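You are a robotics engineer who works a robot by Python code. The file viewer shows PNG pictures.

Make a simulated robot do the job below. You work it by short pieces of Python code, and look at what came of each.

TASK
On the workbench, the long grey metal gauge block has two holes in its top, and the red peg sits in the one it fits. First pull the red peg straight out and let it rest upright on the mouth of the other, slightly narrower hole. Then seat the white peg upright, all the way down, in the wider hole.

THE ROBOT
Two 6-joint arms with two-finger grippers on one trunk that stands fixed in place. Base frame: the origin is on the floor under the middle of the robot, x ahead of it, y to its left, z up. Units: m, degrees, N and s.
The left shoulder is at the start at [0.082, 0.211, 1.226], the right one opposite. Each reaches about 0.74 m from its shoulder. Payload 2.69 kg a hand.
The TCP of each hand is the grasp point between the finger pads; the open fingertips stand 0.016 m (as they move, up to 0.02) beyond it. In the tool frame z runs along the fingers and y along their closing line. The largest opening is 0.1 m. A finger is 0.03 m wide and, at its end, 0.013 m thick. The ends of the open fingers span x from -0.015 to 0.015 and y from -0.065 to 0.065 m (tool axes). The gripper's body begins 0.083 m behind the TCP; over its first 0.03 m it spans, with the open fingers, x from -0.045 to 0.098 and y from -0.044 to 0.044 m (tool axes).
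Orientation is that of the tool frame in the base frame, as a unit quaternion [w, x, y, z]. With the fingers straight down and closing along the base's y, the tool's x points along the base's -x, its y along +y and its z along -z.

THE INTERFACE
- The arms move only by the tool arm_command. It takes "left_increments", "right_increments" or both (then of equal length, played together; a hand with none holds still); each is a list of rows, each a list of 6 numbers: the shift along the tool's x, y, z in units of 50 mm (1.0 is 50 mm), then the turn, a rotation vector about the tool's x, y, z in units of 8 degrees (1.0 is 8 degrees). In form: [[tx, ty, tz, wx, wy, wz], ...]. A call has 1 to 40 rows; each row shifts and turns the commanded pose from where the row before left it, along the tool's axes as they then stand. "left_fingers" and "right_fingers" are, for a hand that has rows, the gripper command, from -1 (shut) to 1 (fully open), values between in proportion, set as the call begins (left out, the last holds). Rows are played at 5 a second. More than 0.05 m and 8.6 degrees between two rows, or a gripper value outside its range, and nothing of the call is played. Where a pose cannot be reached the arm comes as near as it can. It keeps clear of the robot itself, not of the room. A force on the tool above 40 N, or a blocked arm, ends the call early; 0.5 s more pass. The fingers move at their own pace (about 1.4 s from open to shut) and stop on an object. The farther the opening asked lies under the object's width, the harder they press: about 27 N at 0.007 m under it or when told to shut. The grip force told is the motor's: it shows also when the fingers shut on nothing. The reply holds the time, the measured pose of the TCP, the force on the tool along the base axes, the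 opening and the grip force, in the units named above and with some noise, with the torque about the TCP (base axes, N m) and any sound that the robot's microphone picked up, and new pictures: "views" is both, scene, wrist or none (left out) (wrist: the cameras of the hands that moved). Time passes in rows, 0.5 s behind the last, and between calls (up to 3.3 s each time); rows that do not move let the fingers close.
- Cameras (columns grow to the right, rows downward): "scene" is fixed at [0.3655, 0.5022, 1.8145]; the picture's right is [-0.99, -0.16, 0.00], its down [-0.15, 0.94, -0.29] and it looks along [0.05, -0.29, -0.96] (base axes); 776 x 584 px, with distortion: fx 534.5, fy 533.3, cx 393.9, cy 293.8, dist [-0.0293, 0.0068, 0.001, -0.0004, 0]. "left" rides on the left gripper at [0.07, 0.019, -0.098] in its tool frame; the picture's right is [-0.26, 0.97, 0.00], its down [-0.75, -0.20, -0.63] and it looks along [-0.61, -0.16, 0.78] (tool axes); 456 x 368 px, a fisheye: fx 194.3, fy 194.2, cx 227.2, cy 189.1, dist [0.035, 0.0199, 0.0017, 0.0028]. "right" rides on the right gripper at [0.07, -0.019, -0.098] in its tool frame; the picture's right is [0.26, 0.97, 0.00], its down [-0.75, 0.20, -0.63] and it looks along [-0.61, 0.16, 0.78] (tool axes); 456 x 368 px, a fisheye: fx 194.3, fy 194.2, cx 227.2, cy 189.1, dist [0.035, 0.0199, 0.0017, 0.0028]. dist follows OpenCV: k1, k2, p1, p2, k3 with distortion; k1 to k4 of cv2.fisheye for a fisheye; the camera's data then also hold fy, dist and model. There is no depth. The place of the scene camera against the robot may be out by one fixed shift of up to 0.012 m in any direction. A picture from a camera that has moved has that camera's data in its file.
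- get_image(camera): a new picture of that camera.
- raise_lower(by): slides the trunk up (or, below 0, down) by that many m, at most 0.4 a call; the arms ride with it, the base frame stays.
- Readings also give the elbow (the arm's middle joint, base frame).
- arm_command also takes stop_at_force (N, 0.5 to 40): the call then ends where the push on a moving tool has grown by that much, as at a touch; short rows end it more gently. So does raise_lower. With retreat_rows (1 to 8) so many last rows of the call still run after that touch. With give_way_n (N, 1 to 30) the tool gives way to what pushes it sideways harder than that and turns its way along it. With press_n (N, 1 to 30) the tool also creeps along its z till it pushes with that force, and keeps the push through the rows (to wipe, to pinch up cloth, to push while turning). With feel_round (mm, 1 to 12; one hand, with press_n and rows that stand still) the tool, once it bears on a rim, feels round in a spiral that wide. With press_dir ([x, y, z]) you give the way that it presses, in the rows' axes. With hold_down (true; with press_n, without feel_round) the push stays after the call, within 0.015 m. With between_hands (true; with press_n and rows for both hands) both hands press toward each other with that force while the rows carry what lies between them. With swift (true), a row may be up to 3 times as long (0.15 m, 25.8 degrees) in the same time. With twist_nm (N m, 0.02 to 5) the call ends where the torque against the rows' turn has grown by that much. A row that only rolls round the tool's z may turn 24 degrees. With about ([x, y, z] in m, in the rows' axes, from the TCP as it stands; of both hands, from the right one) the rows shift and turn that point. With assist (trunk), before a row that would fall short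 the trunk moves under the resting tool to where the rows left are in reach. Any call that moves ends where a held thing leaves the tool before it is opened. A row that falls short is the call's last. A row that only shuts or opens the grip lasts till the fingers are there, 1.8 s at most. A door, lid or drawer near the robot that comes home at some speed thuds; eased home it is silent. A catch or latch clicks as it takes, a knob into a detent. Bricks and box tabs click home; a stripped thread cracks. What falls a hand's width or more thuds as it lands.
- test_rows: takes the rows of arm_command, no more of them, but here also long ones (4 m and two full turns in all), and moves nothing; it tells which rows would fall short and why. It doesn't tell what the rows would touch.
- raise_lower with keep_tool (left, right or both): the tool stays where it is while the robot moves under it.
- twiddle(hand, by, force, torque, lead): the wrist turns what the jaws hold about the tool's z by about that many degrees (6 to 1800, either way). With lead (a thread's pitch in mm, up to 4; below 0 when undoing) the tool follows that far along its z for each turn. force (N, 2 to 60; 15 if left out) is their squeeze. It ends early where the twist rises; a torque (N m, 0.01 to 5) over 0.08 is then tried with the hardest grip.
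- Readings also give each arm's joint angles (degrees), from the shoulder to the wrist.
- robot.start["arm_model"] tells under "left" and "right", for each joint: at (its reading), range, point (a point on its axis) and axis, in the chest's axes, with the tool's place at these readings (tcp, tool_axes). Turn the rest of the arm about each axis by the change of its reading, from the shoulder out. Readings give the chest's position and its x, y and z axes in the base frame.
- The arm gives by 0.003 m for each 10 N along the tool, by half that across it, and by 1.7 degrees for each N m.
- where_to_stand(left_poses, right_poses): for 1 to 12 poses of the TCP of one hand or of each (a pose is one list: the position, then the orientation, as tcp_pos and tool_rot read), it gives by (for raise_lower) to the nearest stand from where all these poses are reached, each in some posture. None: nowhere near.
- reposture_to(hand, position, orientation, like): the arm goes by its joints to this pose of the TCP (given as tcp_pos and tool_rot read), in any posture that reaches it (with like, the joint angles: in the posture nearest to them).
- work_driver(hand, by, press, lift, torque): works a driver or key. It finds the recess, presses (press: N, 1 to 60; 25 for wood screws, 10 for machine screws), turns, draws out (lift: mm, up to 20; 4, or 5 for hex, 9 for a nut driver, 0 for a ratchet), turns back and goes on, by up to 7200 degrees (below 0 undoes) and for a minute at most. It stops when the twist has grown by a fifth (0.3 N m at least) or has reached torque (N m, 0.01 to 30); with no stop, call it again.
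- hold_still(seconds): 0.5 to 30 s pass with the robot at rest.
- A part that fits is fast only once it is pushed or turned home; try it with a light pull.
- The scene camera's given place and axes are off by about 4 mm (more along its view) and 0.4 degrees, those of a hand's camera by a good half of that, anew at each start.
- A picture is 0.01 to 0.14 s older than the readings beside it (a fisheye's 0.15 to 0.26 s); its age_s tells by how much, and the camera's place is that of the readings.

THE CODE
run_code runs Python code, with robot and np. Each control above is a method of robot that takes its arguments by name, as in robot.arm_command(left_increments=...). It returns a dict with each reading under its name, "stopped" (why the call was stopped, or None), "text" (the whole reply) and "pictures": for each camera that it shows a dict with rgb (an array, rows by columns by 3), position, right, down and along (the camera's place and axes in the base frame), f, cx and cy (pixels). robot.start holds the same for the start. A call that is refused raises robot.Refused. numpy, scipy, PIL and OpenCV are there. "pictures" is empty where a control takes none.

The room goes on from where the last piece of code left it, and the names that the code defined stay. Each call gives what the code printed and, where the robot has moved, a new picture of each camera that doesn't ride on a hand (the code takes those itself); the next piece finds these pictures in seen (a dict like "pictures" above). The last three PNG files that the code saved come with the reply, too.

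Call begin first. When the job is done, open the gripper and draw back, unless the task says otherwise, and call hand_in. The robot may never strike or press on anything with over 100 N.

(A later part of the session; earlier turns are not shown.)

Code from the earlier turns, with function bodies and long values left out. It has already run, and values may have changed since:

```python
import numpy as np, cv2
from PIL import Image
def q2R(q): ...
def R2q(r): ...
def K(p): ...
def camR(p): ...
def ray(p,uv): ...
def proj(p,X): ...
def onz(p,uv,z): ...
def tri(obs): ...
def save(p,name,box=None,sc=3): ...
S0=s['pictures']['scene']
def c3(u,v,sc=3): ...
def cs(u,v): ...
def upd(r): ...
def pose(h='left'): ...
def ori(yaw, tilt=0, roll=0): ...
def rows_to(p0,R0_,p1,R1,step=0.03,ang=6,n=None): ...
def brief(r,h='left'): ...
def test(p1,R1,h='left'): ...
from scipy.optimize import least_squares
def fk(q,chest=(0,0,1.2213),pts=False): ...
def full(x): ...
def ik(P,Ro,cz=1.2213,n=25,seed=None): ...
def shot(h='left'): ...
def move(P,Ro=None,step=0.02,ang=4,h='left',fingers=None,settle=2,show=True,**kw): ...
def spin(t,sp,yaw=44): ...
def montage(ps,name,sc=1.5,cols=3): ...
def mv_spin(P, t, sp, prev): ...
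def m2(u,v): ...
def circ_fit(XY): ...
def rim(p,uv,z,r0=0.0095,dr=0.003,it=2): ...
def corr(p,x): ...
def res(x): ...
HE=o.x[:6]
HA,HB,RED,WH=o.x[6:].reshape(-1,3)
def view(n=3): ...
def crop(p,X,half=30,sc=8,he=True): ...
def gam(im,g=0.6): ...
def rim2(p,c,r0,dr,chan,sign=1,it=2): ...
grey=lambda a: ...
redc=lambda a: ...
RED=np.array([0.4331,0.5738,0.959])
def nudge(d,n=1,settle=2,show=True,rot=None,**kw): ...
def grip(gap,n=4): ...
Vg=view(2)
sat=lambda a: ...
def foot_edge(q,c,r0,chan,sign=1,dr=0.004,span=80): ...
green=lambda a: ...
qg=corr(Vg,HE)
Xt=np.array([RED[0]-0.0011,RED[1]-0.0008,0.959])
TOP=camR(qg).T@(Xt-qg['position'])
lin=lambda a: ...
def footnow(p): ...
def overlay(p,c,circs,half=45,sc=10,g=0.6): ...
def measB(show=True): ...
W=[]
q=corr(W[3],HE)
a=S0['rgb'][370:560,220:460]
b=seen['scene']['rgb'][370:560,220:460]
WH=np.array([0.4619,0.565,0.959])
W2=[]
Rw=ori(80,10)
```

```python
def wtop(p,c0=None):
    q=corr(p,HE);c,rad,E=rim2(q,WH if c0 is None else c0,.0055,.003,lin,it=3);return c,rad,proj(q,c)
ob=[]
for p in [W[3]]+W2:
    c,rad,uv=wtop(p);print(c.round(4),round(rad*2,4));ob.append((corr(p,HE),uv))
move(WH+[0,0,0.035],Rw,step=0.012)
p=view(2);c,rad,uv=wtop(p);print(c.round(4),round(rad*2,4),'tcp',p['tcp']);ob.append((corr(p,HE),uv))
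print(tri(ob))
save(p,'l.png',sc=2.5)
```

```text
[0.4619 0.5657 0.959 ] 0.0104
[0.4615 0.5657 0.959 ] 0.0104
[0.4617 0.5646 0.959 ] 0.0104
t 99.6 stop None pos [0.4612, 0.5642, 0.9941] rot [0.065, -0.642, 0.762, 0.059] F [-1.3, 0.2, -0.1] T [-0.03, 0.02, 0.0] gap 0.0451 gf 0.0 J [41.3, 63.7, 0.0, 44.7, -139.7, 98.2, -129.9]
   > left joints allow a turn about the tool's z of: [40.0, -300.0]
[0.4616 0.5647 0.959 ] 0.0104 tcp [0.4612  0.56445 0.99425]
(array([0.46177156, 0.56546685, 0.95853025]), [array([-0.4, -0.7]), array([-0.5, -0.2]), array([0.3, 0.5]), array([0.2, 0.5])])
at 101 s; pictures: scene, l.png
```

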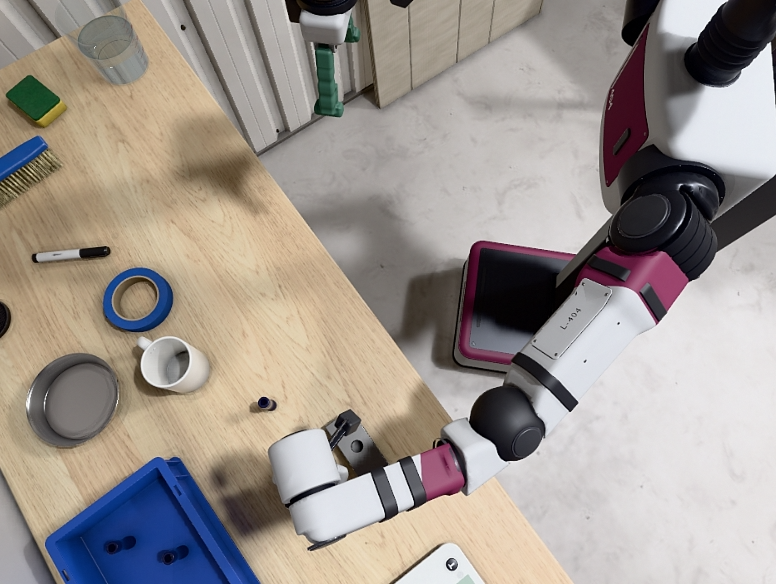

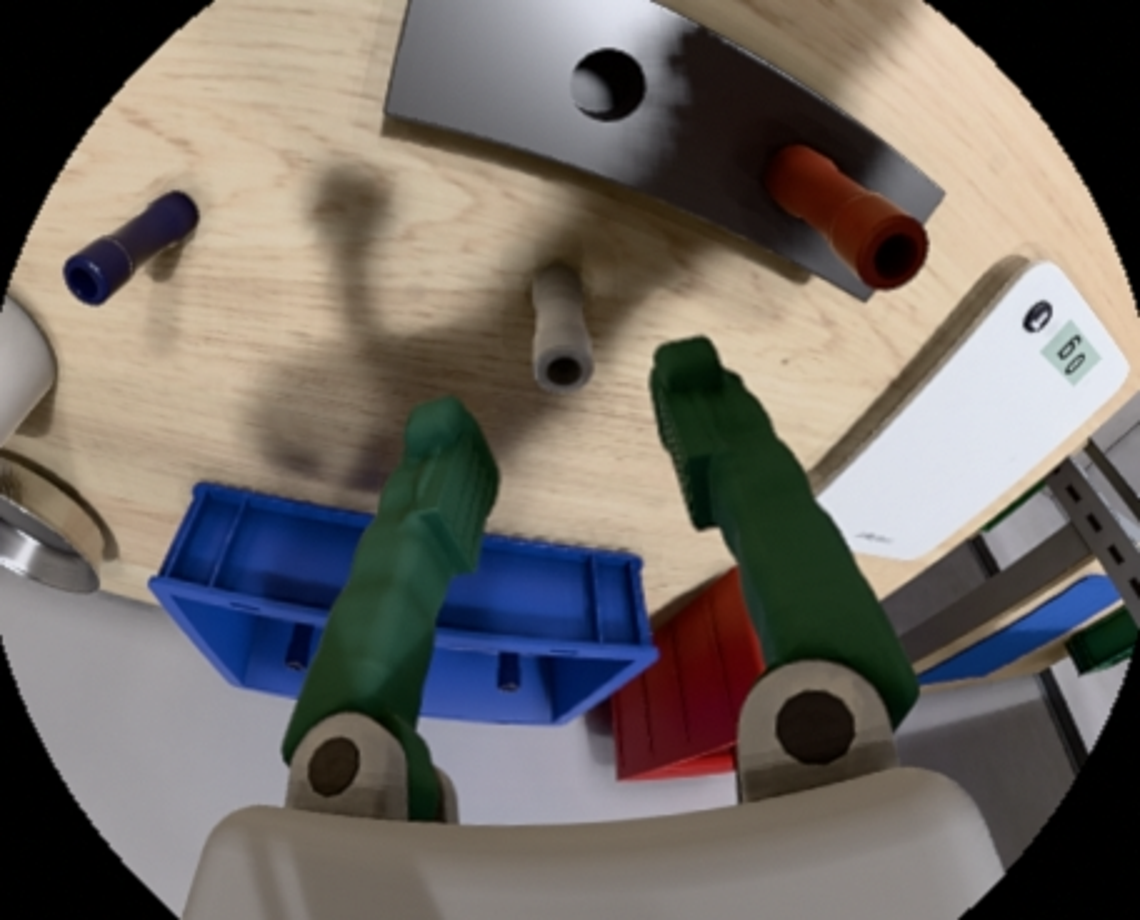

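```python
nudge(np.r_[(c-p['tcp'])[:2],0.9538-p['tcp'][2]],n=6,stop_at_force=5)
grip(0.030)
p=view(2);c,rad,uv=wtop(p);q=corr(p,HE)
# compare with where the red peg's top lay in the camera when gripped
cam_c=camR(q).T@(c-q['position']);print('top in cam',cam_c.round(4),'red was',TOP.round(4))
print('in tool',p['R'].inv().apply(c-p['tcp']).round(4),'red',Vg['R'].inv().apply(Xt-Vg['tcp']).round(4),rad*2)
ytool=camR(q).T@p['R'].apply([0,1,0]);print('lateral vs red',((cam_c-TOP)@ytool*1000).round(2))
Image.fromarray(gam(crop(p,c-[0,0,.02],60,8)[0],0.7)).save('c.png')
```

```text
t 103.3 stop None pos [0.4625, 0.5647, 0.953] rot [0.065, -0.643, 0.761, 0.059] F [-0.3, 0.0, 0.6] T [-0.02, 0.01, -0.03] gap 0.0451 gf 0.1 J [39.1, 60.8, 0.0, 41.6, -140.6, 92.5, -130.4]
   > left joints allow a turn about the tool's z of: [40.0, -300.0]
t 104.9 stop None pos [0.4627, 0.5649, 0.9528] rot [0.065, -0.643, 0.761, 0.059] F [-0.3, -0.4, 1.1] T [0.02, -0.02, 0.01] gap 0.0303 gf 0.0 J [39.1, 60.8, 0.0, 41.5, -140.7, 92.4, -130.5]
   > left joints allow a turn about the tool's z of: [40.0, -300.0]
top in cam [0.0023 0.0004 0.1152] red was [0.0012 0.0016 0.1136]
in tool [-0.0018  0.0016 -0.006 ] red [-0.0011  0.0016 -0.0076] 0.012848146640969008
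lateral vs red 1.03
at 106 s; pictures: scene, c.png
```

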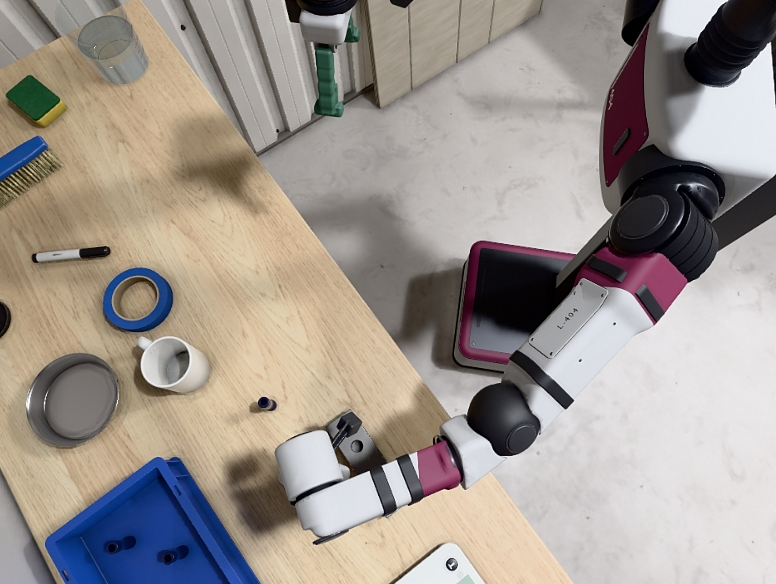

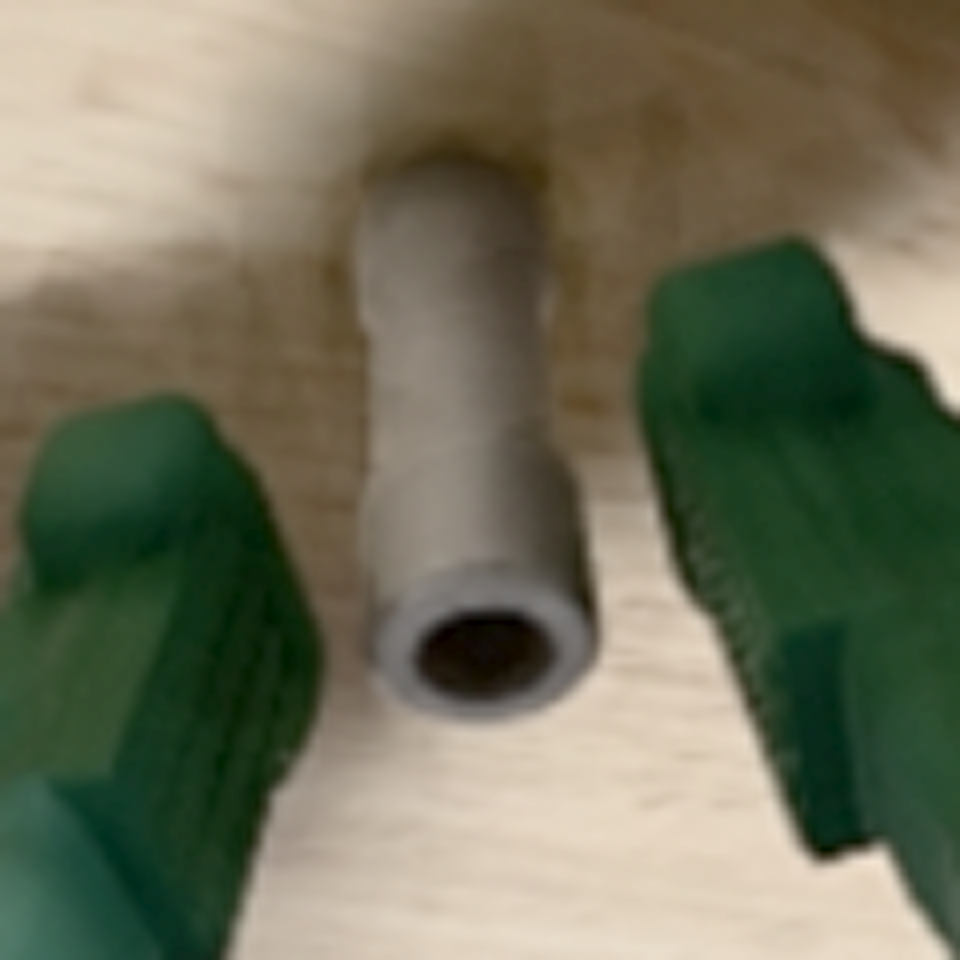

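```python
def wtop(p,c0):
    q=corr(p,HE);c,rad,E=rim2(q,c0,.0052,.0018,lin,it=4);return c,rad
_,(u0,v0)=crop(p,c-[0,0,.02],60,8)
c0=onz(q,(u0+486.5/8-.5,v0+655.5/8-.5),0.959);c,rad=wtop(p,c0)
_,(u0,v0)=crop(Vg,RED-[0,0,.02],55,7);cr=onz(qg,(u0+392.5/7-.5,v0+571.5/7-.5),0.959);crc=camR(qg).T@(cr-qg['position'])
cam_c=camR(q).T@(c-q['position']);lat=(cam_c-crc)@ytool;print(c0,c,rad*2,'lat',lat*1000)
if abs(lat)>0.0006: nudge(p['R'].apply([0,lat,0]),n=2)
Wpre=view(2)
grip(0.021);grip(0.008)
Wg=view(2)
Image.fromarray(np.hstack([gam(crop(v,c-[0,0,.02],55,7)[0],.7) for v in (Wpre,Wg)])).save('c.png')
```

```text
[0.4615843  0.56440008 0.959     ] [0.46173534 0.56451275 0.959     ] 0.010606882913137675 lat 1.7643061641923796
t 107.3 stop None pos [0.4621, 0.5658, 0.9547] rot [0.065, -0.643, 0.761, 0.059] F [-0.4, 0.7, -0.1] T [-0.02, -0.03, -0.03] gap 0.0303 gf 0.2 J [38.6, 61.0, 0.0, 42.2, -140.2, 92.6, -130.2]
   > left joints allow a turn about the tool's z of: [40.0, -300.0]
t 110.2 stop None pos [0.4623, 0.5659, 0.9542] rot [0.065, -0.642, 0.762, 0.058] F [0.3, -0.3, -0.5] T [0.0, 0.02, 0.01] gap 0.0212 gf 0.0 J [38.7, 61.0, 0.0, 41.9, -140.3, 92.5, -130.4]
   > left joints allow a turn about the tool's z of: [40.0, -300.0]
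t 111.8 stop None pos [0.4613, 0.565, 0.9523] rot [0.065, -0.642, 0.762, 0.058] F [-0.8, 0.4, 0.1] T [-0.03, 0.01, 0.01] gap 0.0176 gf 20.9 J [38.5, 61.0, 0.0, 42.2, -140.1, 92.5, -130.3]
   > left joints allow a turn about the tool's z of: [40.0, -300.0]
at 113 s; pictures: scene, c.png
```

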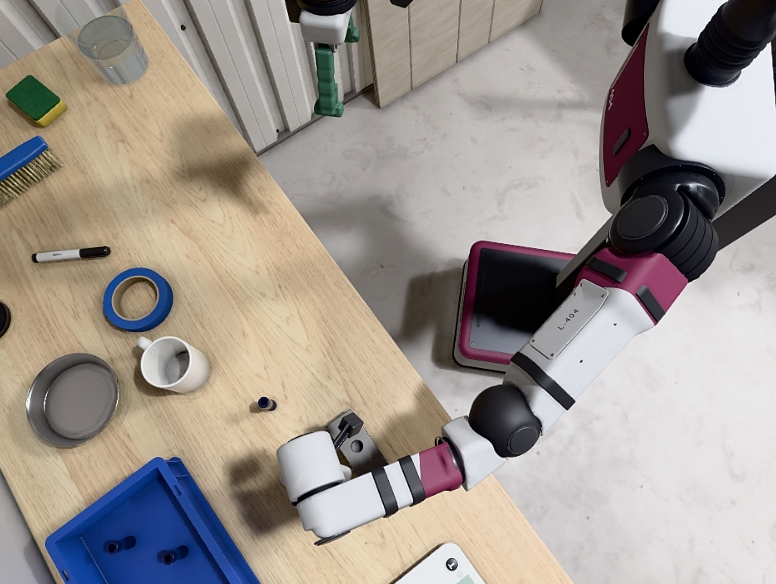

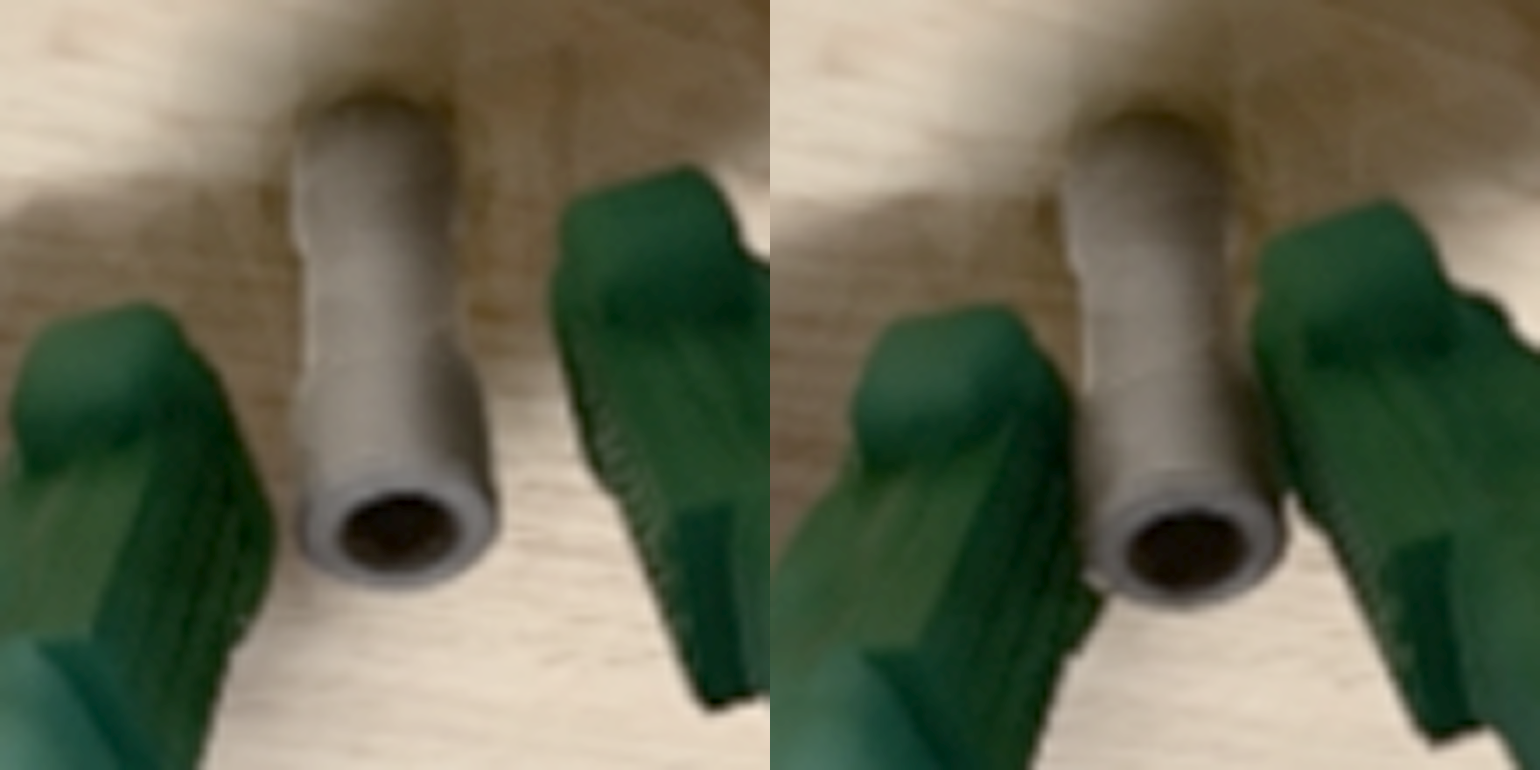

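```python
def bore_px(p,guess):
    q=corr(p,HE);c0=onz(q,guess,0.959);c,rad=wtop(p,c0);return proj(q,c),c
for v,g in ((Wpre,(400,531)),(Wg,(417,549))):
    _,(u0,v0)=crop(v,c-[0,0,.02],55,7);print(u0,v0,bore_px(v,(u0+g[0]/7-.5,v0+g[1]/7-.5)))
box=(slice(110,215),slice(195,265))
Image.fromarray(np.hstack([cv2.resize(gam(v['rgb'][box],.7),None,fx=7,fy=7,interpolation=cv2.INTER_CUBIC) for v in (Wpre,Wg,Vg)])).save('c.png')
for row in (134,140,146,170,176):
    print(row,'pre',Wpre['rgb'][row,206:246,2].tolist());print(row,'grp',Wg['rgb'][row,206:246,2].tolist())
```

```text
170 113 (array([226.6159548 , 188.85523315]), array([0.46103484, 0.563742  , 0.959     ]))
169 111 (array([228.23251867, 189.42519111]), array([0.46038287, 0.56643139, 0.959     ]))
134 pre [70, 60, 55, 51, 44, 45, 51, 46, 40, 42, 44, 47, 46, 48, 47, 44, 41, 38, 37, 34, 30, 26, 22, 19, 14, 14, 11, 10, 11, 16, 22, 28, 30, 30, 36, 38, 40, 41, 38, 38]
134 grp [65, 60, 56, 54, 52, 50, 44, 42, 40, 40, 42, 42, 40, 38, 35, 32, 28, 26, 23, 20, 18, 16, 16, 14, 10, 7, 8, 8, 11, 14, 19, 22, 20, 20, 24, 28, 29, 28, 26, 27]
140 pre [34, 22, 19, 22, 26, 44, 68, 68, 60, 62, 66, 65, 64, 62, 60, 58, 56, 52, 46, 40, 36, 31, 25, 21, 17, 15, 14, 14, 15, 18, 20, 19, 18, 18, 24, 33, 36, 38, 37, 36]
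140 grp [28, 17, 14, 18, 36, 56, 66, 66, 61, 56, 56, 55, 52, 49, 48, 46, 42, 37, 34, 31, 26, 24, 20, 16, 15, 15, 15, 14, 16, 18, 16, 14, 18, 24, 28, 32, 34, 32, 29, 29]
146 pre [35, 32, 30, 28, 28, 48, 73, 82, 72, 72, 72, 72, 74, 74, 78, 76, 74, 70, 66, 60, 53, 47, 41, 34, 29, 26, 23, 23, 29, 32, 30, 25, 26, 28, 31, 35, 38, 39, 38, 34]
146 grp [30, 26, 24, 22, 26, 52, 81, 78, 74, 74, 72, 70, 68, 68, 70, 70, 66, 62, 58, 54, 47, 41, 36, 31, 25, 23, 22, 25, 39, 38, 28, 25, 24, 20, 19, 20, 22, 22, 22, 21]
170 pre [32, 28, 26, 26, 30, 44, 58, 69, 70, 76, 82, 86, 88, 92, 94, 96, 94, 92, 91, 88, 83, 75, 68, 60, 50, 40, 32, 26, 22, 19, 18, 16, 22, 52, 72, 82, 82, 81, 82, 86]
170 grp [4, 4, 3, 4, 2, 1, 7, 21, 34, 44, 54, 62, 70, 76, 81, 82, 83, 83, 82, 78, 73, 68, 62, 56, 48, 42, 33, 26, 18, 11, 6, 4, 2, 4, 4, 1, 1, 5, 8, 8]
176 pre [35, 38, 36, 38, 39, 46, 52, 60, 69, 76, 82, 86, 89, 92, 94, 96, 96, 94, 92, 90, 89, 86, 80, 70, 61, 52, 44, 36, 28, 22, 21, 17, 15, 30, 78, 113, 118, 120, 120, 120]
176 grp [4, 4, 2, 1, 0, 1, 9, 20, 28, 38, 46, 52, 60, 68, 76, 78, 82, 85, 86, 86, 82, 76, 72, 66, 60, 52, 45, 37, 30, 20, 12, 6, 3, 3, 5, 4, 2, 0, 3, 6]
at 113 s; pictures: c.png
```

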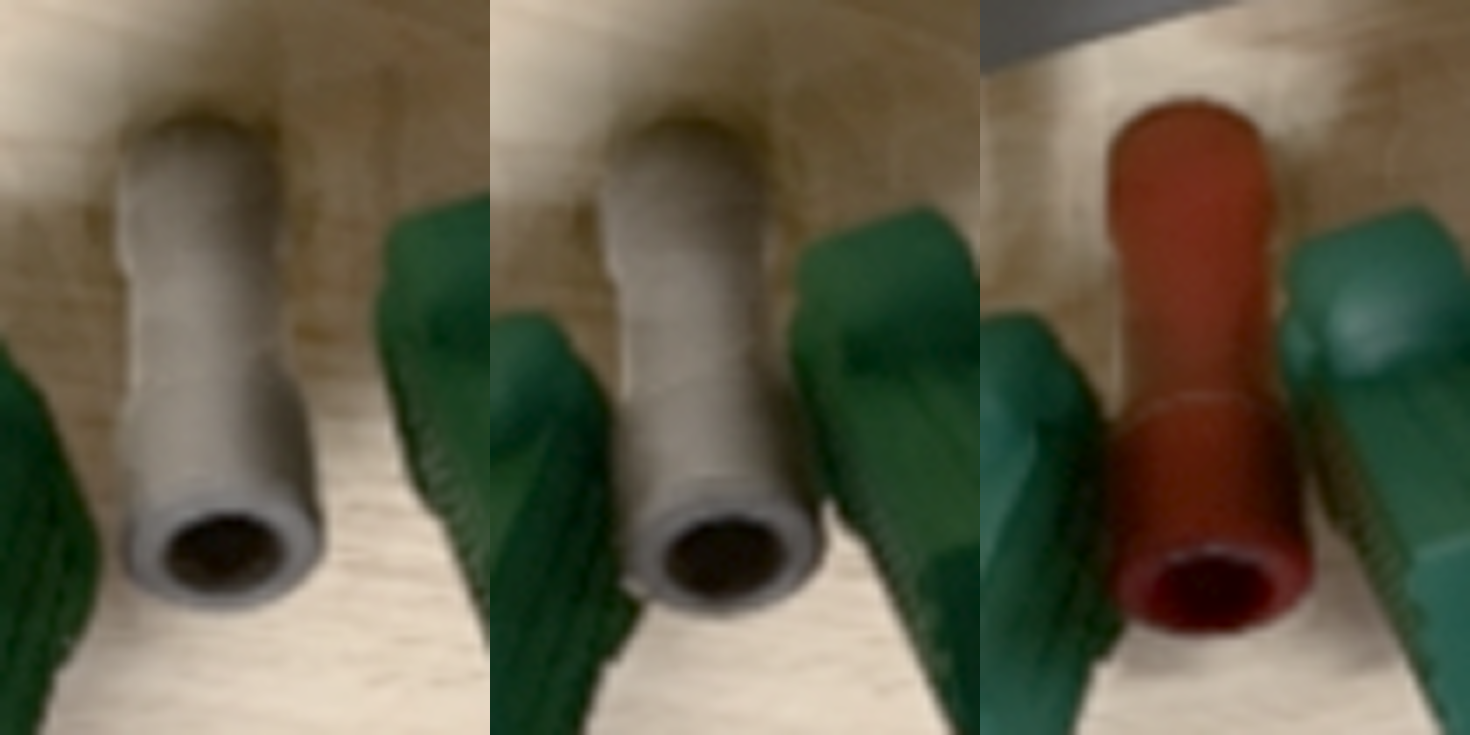

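```python
grip(0.026)
p=view(2);uv,cc=bore_px(p,(227,189));print('bore px',uv)
lat=(uv[0]-227.6)*0.115/194.3;print('lat mm',lat*1000)
if abs(lat)>0.0003: nudge(p['R'].apply([0,lat,0]),n=2,settle=4)
Wpre=view(2);print('bore px',bore_px(Wpre,(227.5,189))[0])
Image.fromarray(np.hstack([cv2.resize(gam(v['rgb'][box],.7),None,fx=7,fy=7,interpolation=cv2.INTER_CUBIC) for v in (p,Wpre)])).save('c.png')
```

```text
t 114.5 stop None pos [0.461, 0.566, 0.9538] rot [0.065, -0.643, 0.761, 0.059] F [-0.3, 0.8, 0.2] T [-0.01, 0.0, 0.03] gap 0.0264 gf 0.0 J [38.7, 61.1, 0.0, 42.0, -140.2, 92.6, -130.4]
   > left joints allow a turn about the tool's z of: [40.0, -300.0]
bore px [225.67410968 188.78801345]
lat mm -1.139873321803306
t 117.3 stop None pos [0.4621, 0.5659, 0.9529] rot [0.065, -0.642, 0.762, 0.058] F [0.1, 0.0, -0.2] T [0.0, -0.01, -0.02] gap 0.0264 gf 0.1 J [39.0, 60.9, 0.0, 41.7, -140.5, 92.5, -130.4]
   > left joints allow a turn about the tool's z of: [40.0, -300.0]
bore px [228.20940042 188.99803828]
at 119 s; pictures: scene, c.png
```

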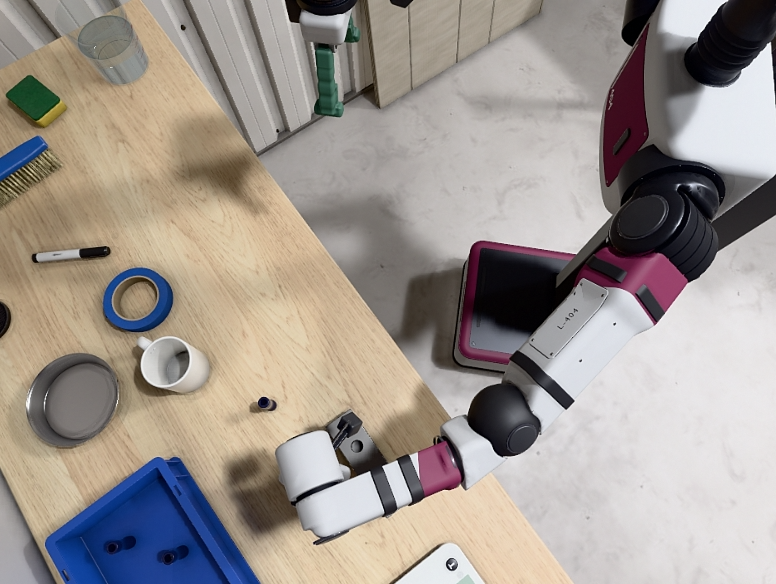

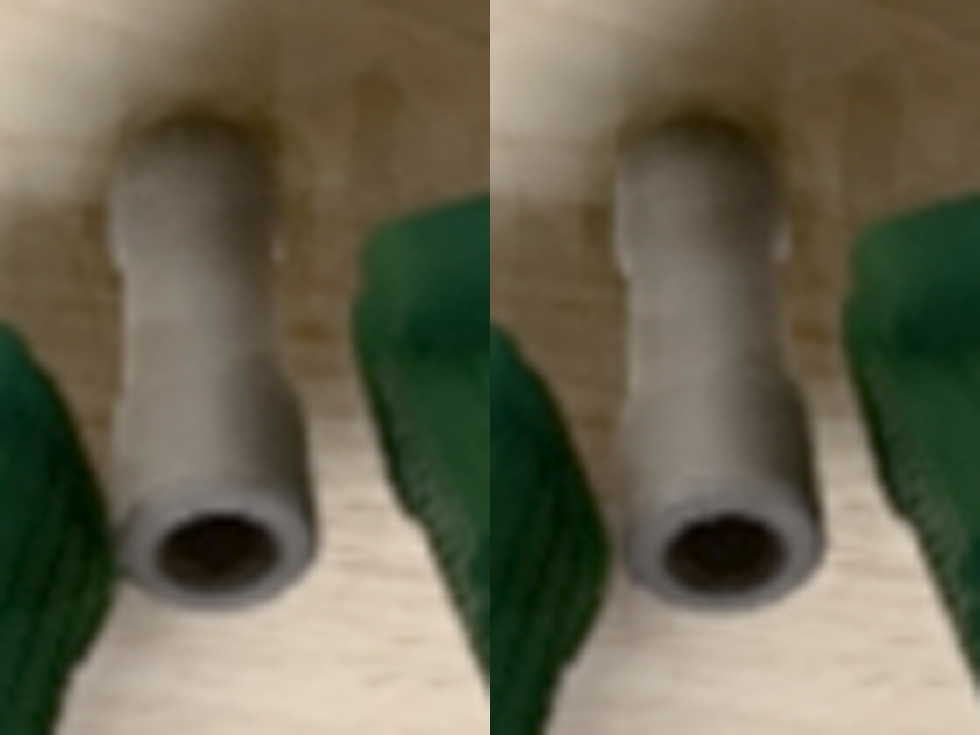

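```python
grip(0.020);grip(0.008)
Wg=view(2);uv,cc=bore_px(Wg,(228,189));print('bore px',uv)
qg2=corr(Wg,HE)
# level the depth to the mean of the pose readings
zt=0.959+(Wg['tcp'][2]-np.mean([Wg['tcp'][2],Wpre['tcp'][2],p['tcp'][2],0.9535]))
Xt2=onz(qg2,uv,zt);Xf2=Xt2-[0,0,0.0555]
FOOT=camR(qg2).T@(Xf2-qg2['position']);TOP=camR(qg2).T@(Xt2-qg2['position'])
ZG=Wg['tcp'][2]
nudge([0,0,0.012],n=3);nudge([0,0,0.048],n=4)
Wl=view(2);f,t=footnow(Wl);print(f,t)
Image.fromarray(np.hstack([cv2.resize(gam(v['rgb'][box],.7),None,fx=7,fy=7,interpolation=cv2.INTER_CUBIC) for v in (Wpre,Wg,Wl)])).save('c.png')
```

```text
t 120.2 stop None pos [0.4627, 0.5653, 0.9551] rot [0.064, -0.642, 0.762, 0.057] F [-0.2, 0.1, 0.1] T [-0.03, 0.02, 0.0] gap 0.0206 gf 0.3 J [39.2, 60.9, 0.0, 41.3, -140.6, 92.5, -130.6]
   > left joints allow a turn about the tool's z of: [40.0, -300.0]
t 121.8 stop None pos [0.4634, 0.5652, 0.9541] rot [0.064, -0.642, 0.762, 0.057] F [0.2, 0.2, -0.2] T [0.01, 0.02, 0.0] gap 0.0177 gf 21.3 J [39.1, 60.8, 0.0, 41.5, -140.5, 92.5, -130.5]
   > left joints allow a turn about the tool's z of: [40.0, -300.0]
bore px [227.72876057 189.03524708]
t 124.4 stop None pos [0.4628, 0.5654, 0.9658] rot [0.064, -0.642, 0.762, 0.057] F [0.1, 0.2, 0.0] T [0.02, -0.02, -0.02] gap 0.0177 gf 20.9 J [39.9, 61.6, 0.0, 42.2, -140.4, 94.2, -130.4]
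   > left joints allow a turn about the tool's z of: [40.0, -300.0]
t 125.7 stop None pos [0.4623, 0.5668, 1.0148] rot [0.065, -0.642, 0.761, 0.058] F [0.9, -0.4, -0.2] T [0.04, 0.02, 0.01] gap 0.0177 gf 21.0 J [43.4, 65.0, 0.0, 45.0, -139.9, 100.8, -130.2]
   > left joints allow a turn about the tool's z of: [40.0, -300.0]
[0.46174609 0.5648972  0.96485462] [0.46162095 0.56483981 1.02035445]
at 127 s; pictures: scene, c.png
```

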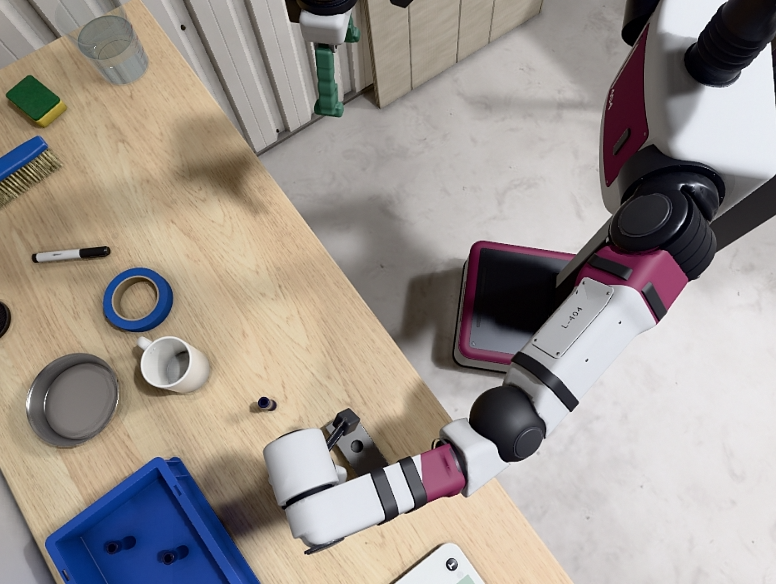

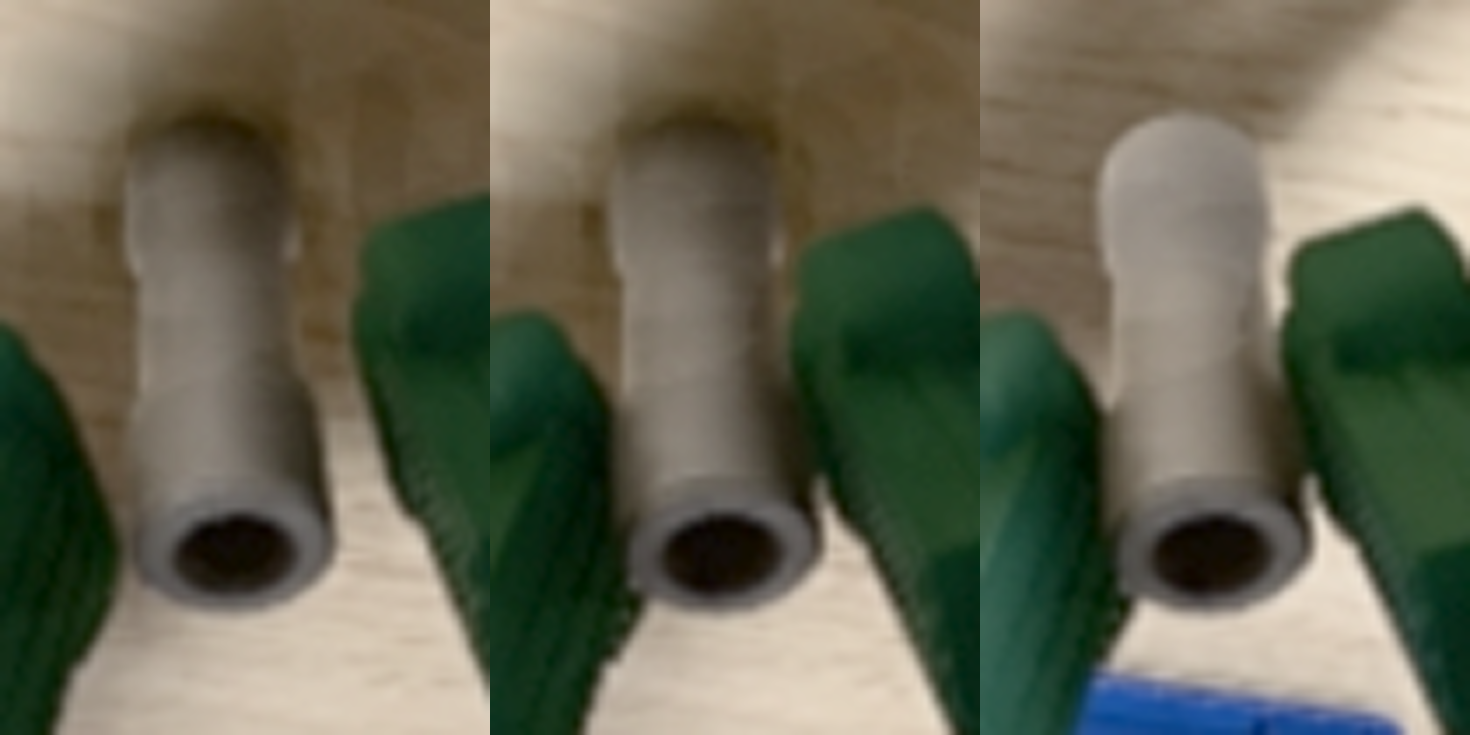

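```python
nudge(np.r_[(HA-f)[:2],0.002],n=8)
p=view(2);q=corr(p,HE);f,t=footnow(p)
cA,rA,_=rim2(q,HA,.0098,.003,lin,it=3)
print('foot',f.round(4),'lean',((t-f)*1000).round(1),'A',cA.round(4),rA*2,'A-f',((cA-f)*1000).round(1))
Image.fromarray(overlay(p,f,[(cA,rA,(0,255,0)),(f,0.0094,(0,255,255))],50,g=.8)).save('c.png');save(p,'l.png',sc=2.5)
```

```text
t 129.3 stop None pos [0.4193, 0.5008, 1.0151] rot [0.064, -0.642, 0.761, 0.059] F [-0.3, -1.1, 0.4] T [0.0, 0.04, 0.02] gap 0.0177 gf 20.5 J [27.4, 69.4, 0.0, 75.3, -124.8, 107.9, -109.3]
   > left joints allow a turn about the tool's z of: [60.0, -280.0]
foot [0.4191 0.4994 0.9647] lean [-0.2 -0.2 55.5] A [0.4187 0.4996 0.935 ] 0.01922287666416084 A-f [ -0.4   0.1 -29.7]
at 131 s; pictures: scene, c.png, l.png
```

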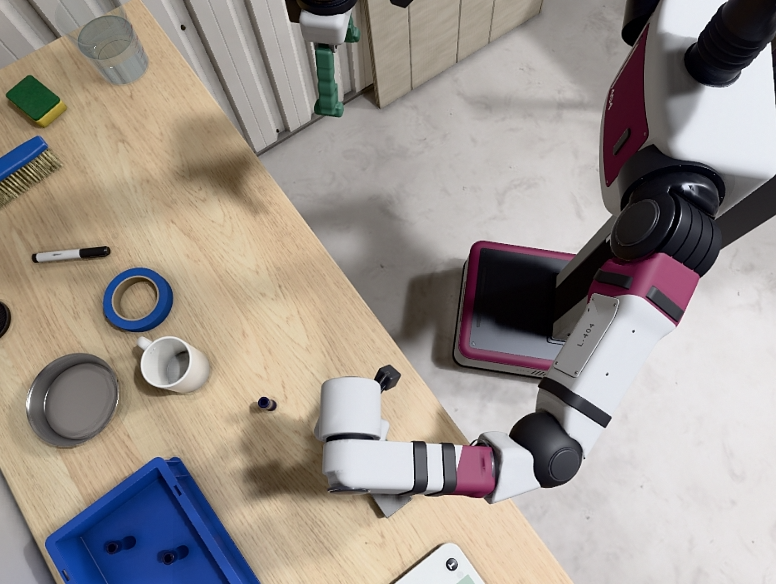

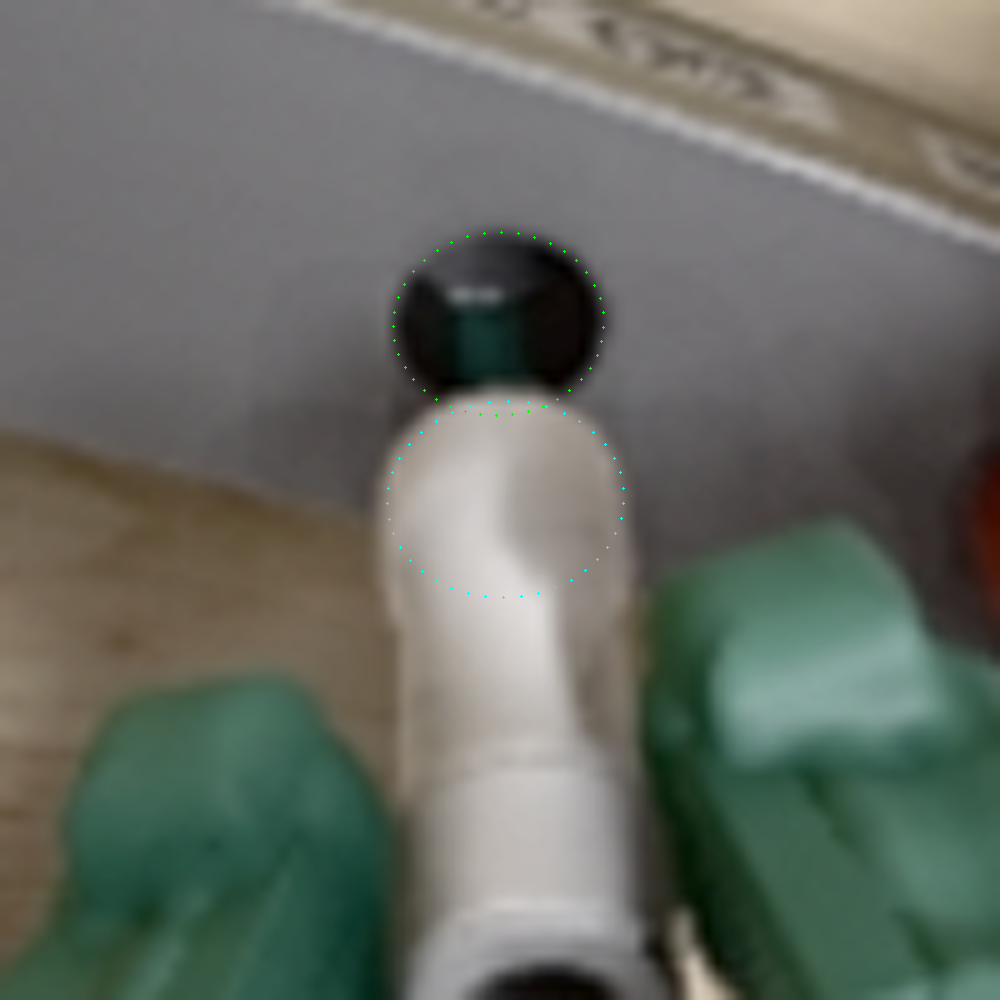

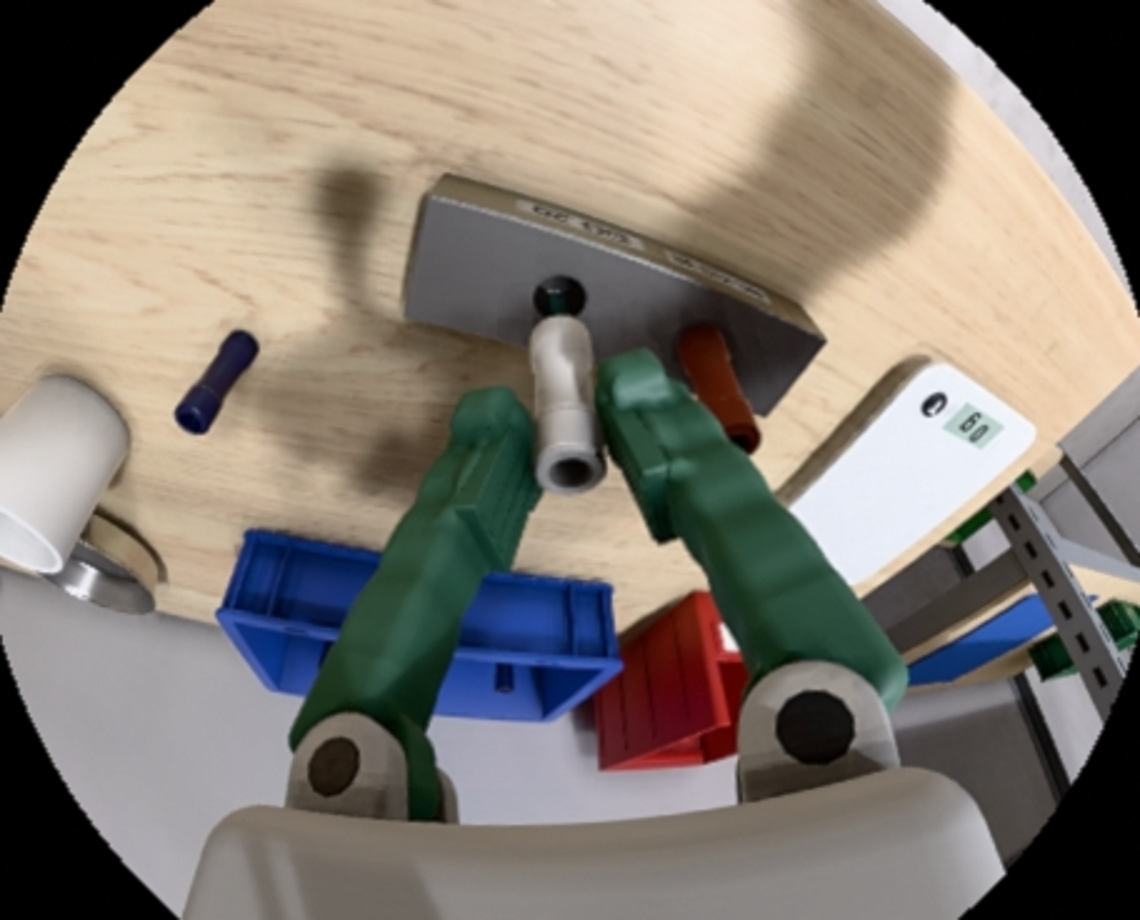

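```python
def measA():
    p=view(2);q=corr(p,HE);f,t=footnow(p)
    b=np.r_[f[:2],HA[2]]
    for _ in range(2):
        E=foot_edge(q,b,0.0097,lin,dr=0.0025,span=70)
        o=least_squares(lambda x:np.linalg.norm(E[:,:2]-x,axis=1)-0.0097,b[:2],loss='cauchy',f_scale=3e-4);b=np.r_[o.x,HA[2]]
    print('foot',f.round(4),'lean',((t-f)*1000).round(1),'A',b.round(4),'A-f',((b-f)*1000).round(1))
    Image.fromarray(overlay(p,f,[(b,0.0097,(0,255,0)),(f,0.0094,(0,255,255))],40,12,g=.8)).save('c.png')
    return p,b,f
nudge([-0.0004,-0.0002,-0.020],n=6,settle=3)
p,b,f=measA()
```

```text
t 132.7 stop None pos [0.4199, 0.5011, 0.9954] rot [0.064, -0.642, 0.762, 0.059] F [0.6, 0.1, 0.0] T [0.02, 0.02, 0.0] gap 0.0177 gf 21.4 J [25.7, 67.7, 0.0, 75.0, -126.1, 105.7, -109.5]
   > left joints allow a turn about the tool's z of: [60.0, -280.0]
foot [0.4194 0.4996 0.9463] lean [-0.1 -0.3 55.5] A [0.4187 0.5    0.935 ] A-f [ -0.7   0.4 -11.3]
at 134 s; pictures: scene, c.png
```

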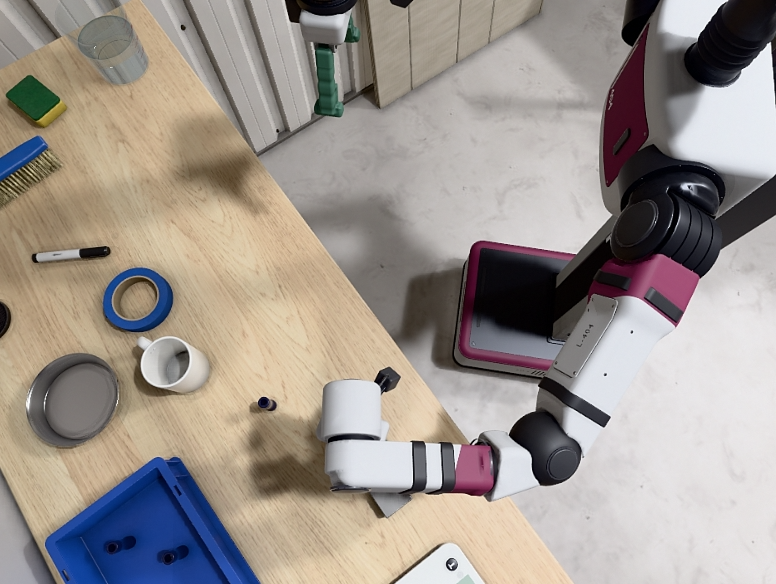

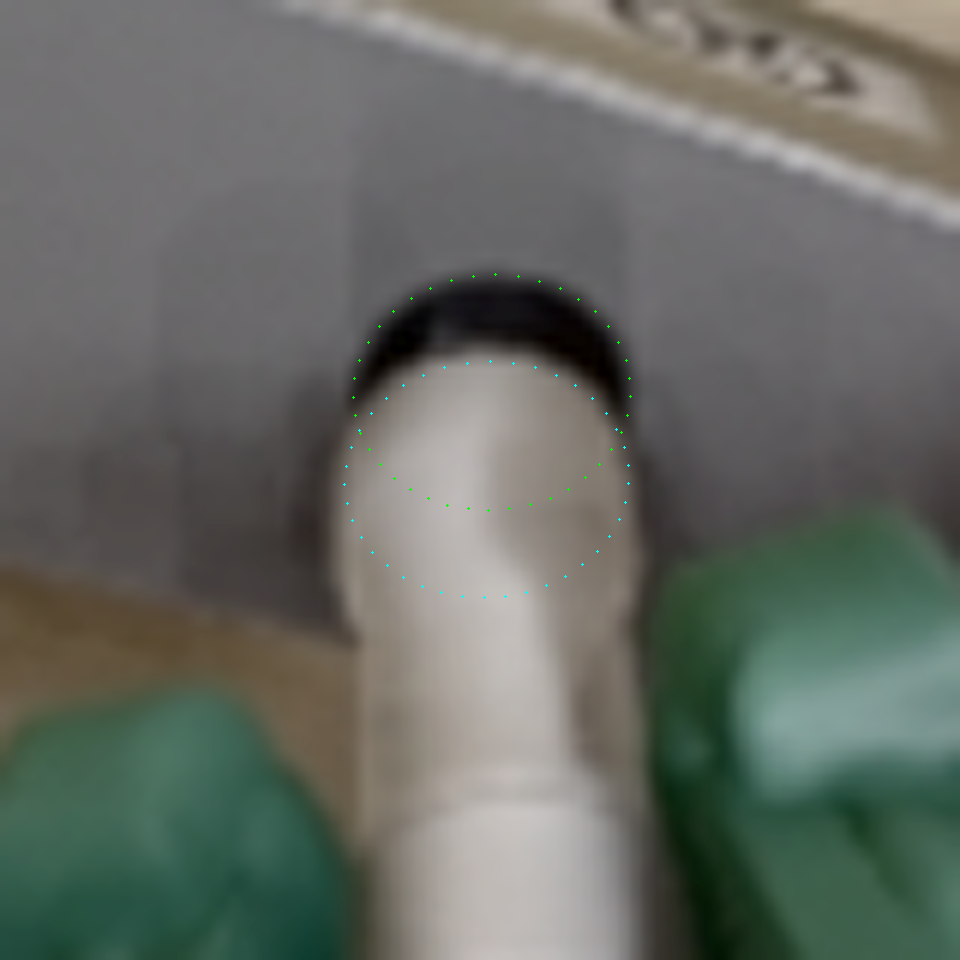

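```python
nudge([-0.0007,0.0004,-0.005],n=4,settle=3,stop_at_force=3)
p,b,f=measA()
r=nudge([0,0,-0.014],n=20,settle=2,stop_at_force=3)
r=upd(robot.hold_still(seconds=1));brief(r)
p=view(2);f,t=footnow(p);print(f)
Image.fromarray(gam(crop(p,HA+[0,0,.015],55,8)[0],.8)).save('d.png')
```

```text
t 135.8 stop None pos [0.4192, 0.5006, 0.9896] rot [0.064, -0.642, 0.762, 0.059] F [0.3, 0.4, -0.4] T [-0.01, 0.02, 0.0] gap 0.0177 gf 20.7 J [25.0, 67.6, 0.0, 75.0, -126.1, 105.0, -109.5]
   > left joints allow a turn about the tool's z of: [60.0, -280.0]
foot [0.4181 0.5001 0.9407] lean [-0.1 -0.3 55.5] A [0.4186 0.4997 0.935 ] A-f [ 0.4 -0.4 -5.7]
t 141.9 stop None pos [0.4187, 0.5022, 0.9759] rot [0.064, -0.642, 0.762, 0.059] F [0.3, -0.7, -0.3] T [-0.02, 0.05, 0.02] gap 0.0177 gf 20.6 J [24.0, 66.2, 0.0, 74.4, -127.2, 103.3, -109.8]
   > left joints allow a turn about the tool's z of: [60.0, -280.0]
t 142.9 stop None pos [0.4187, 0.5022, 0.976] rot [0.064, -0.642, 0.762, 0.059] F [-0.1, -1.0, -0.8] T [-0.02, 0.0, 0.01] gap 0.0177 gf 20.8 J [24.0, 66.2, 0.0, 74.3, -127.2, 103.3, -109.9]
[0.41788828 0.49961142 0.9270422 ]
at 144 s; pictures: scene, c.png, d.png
```

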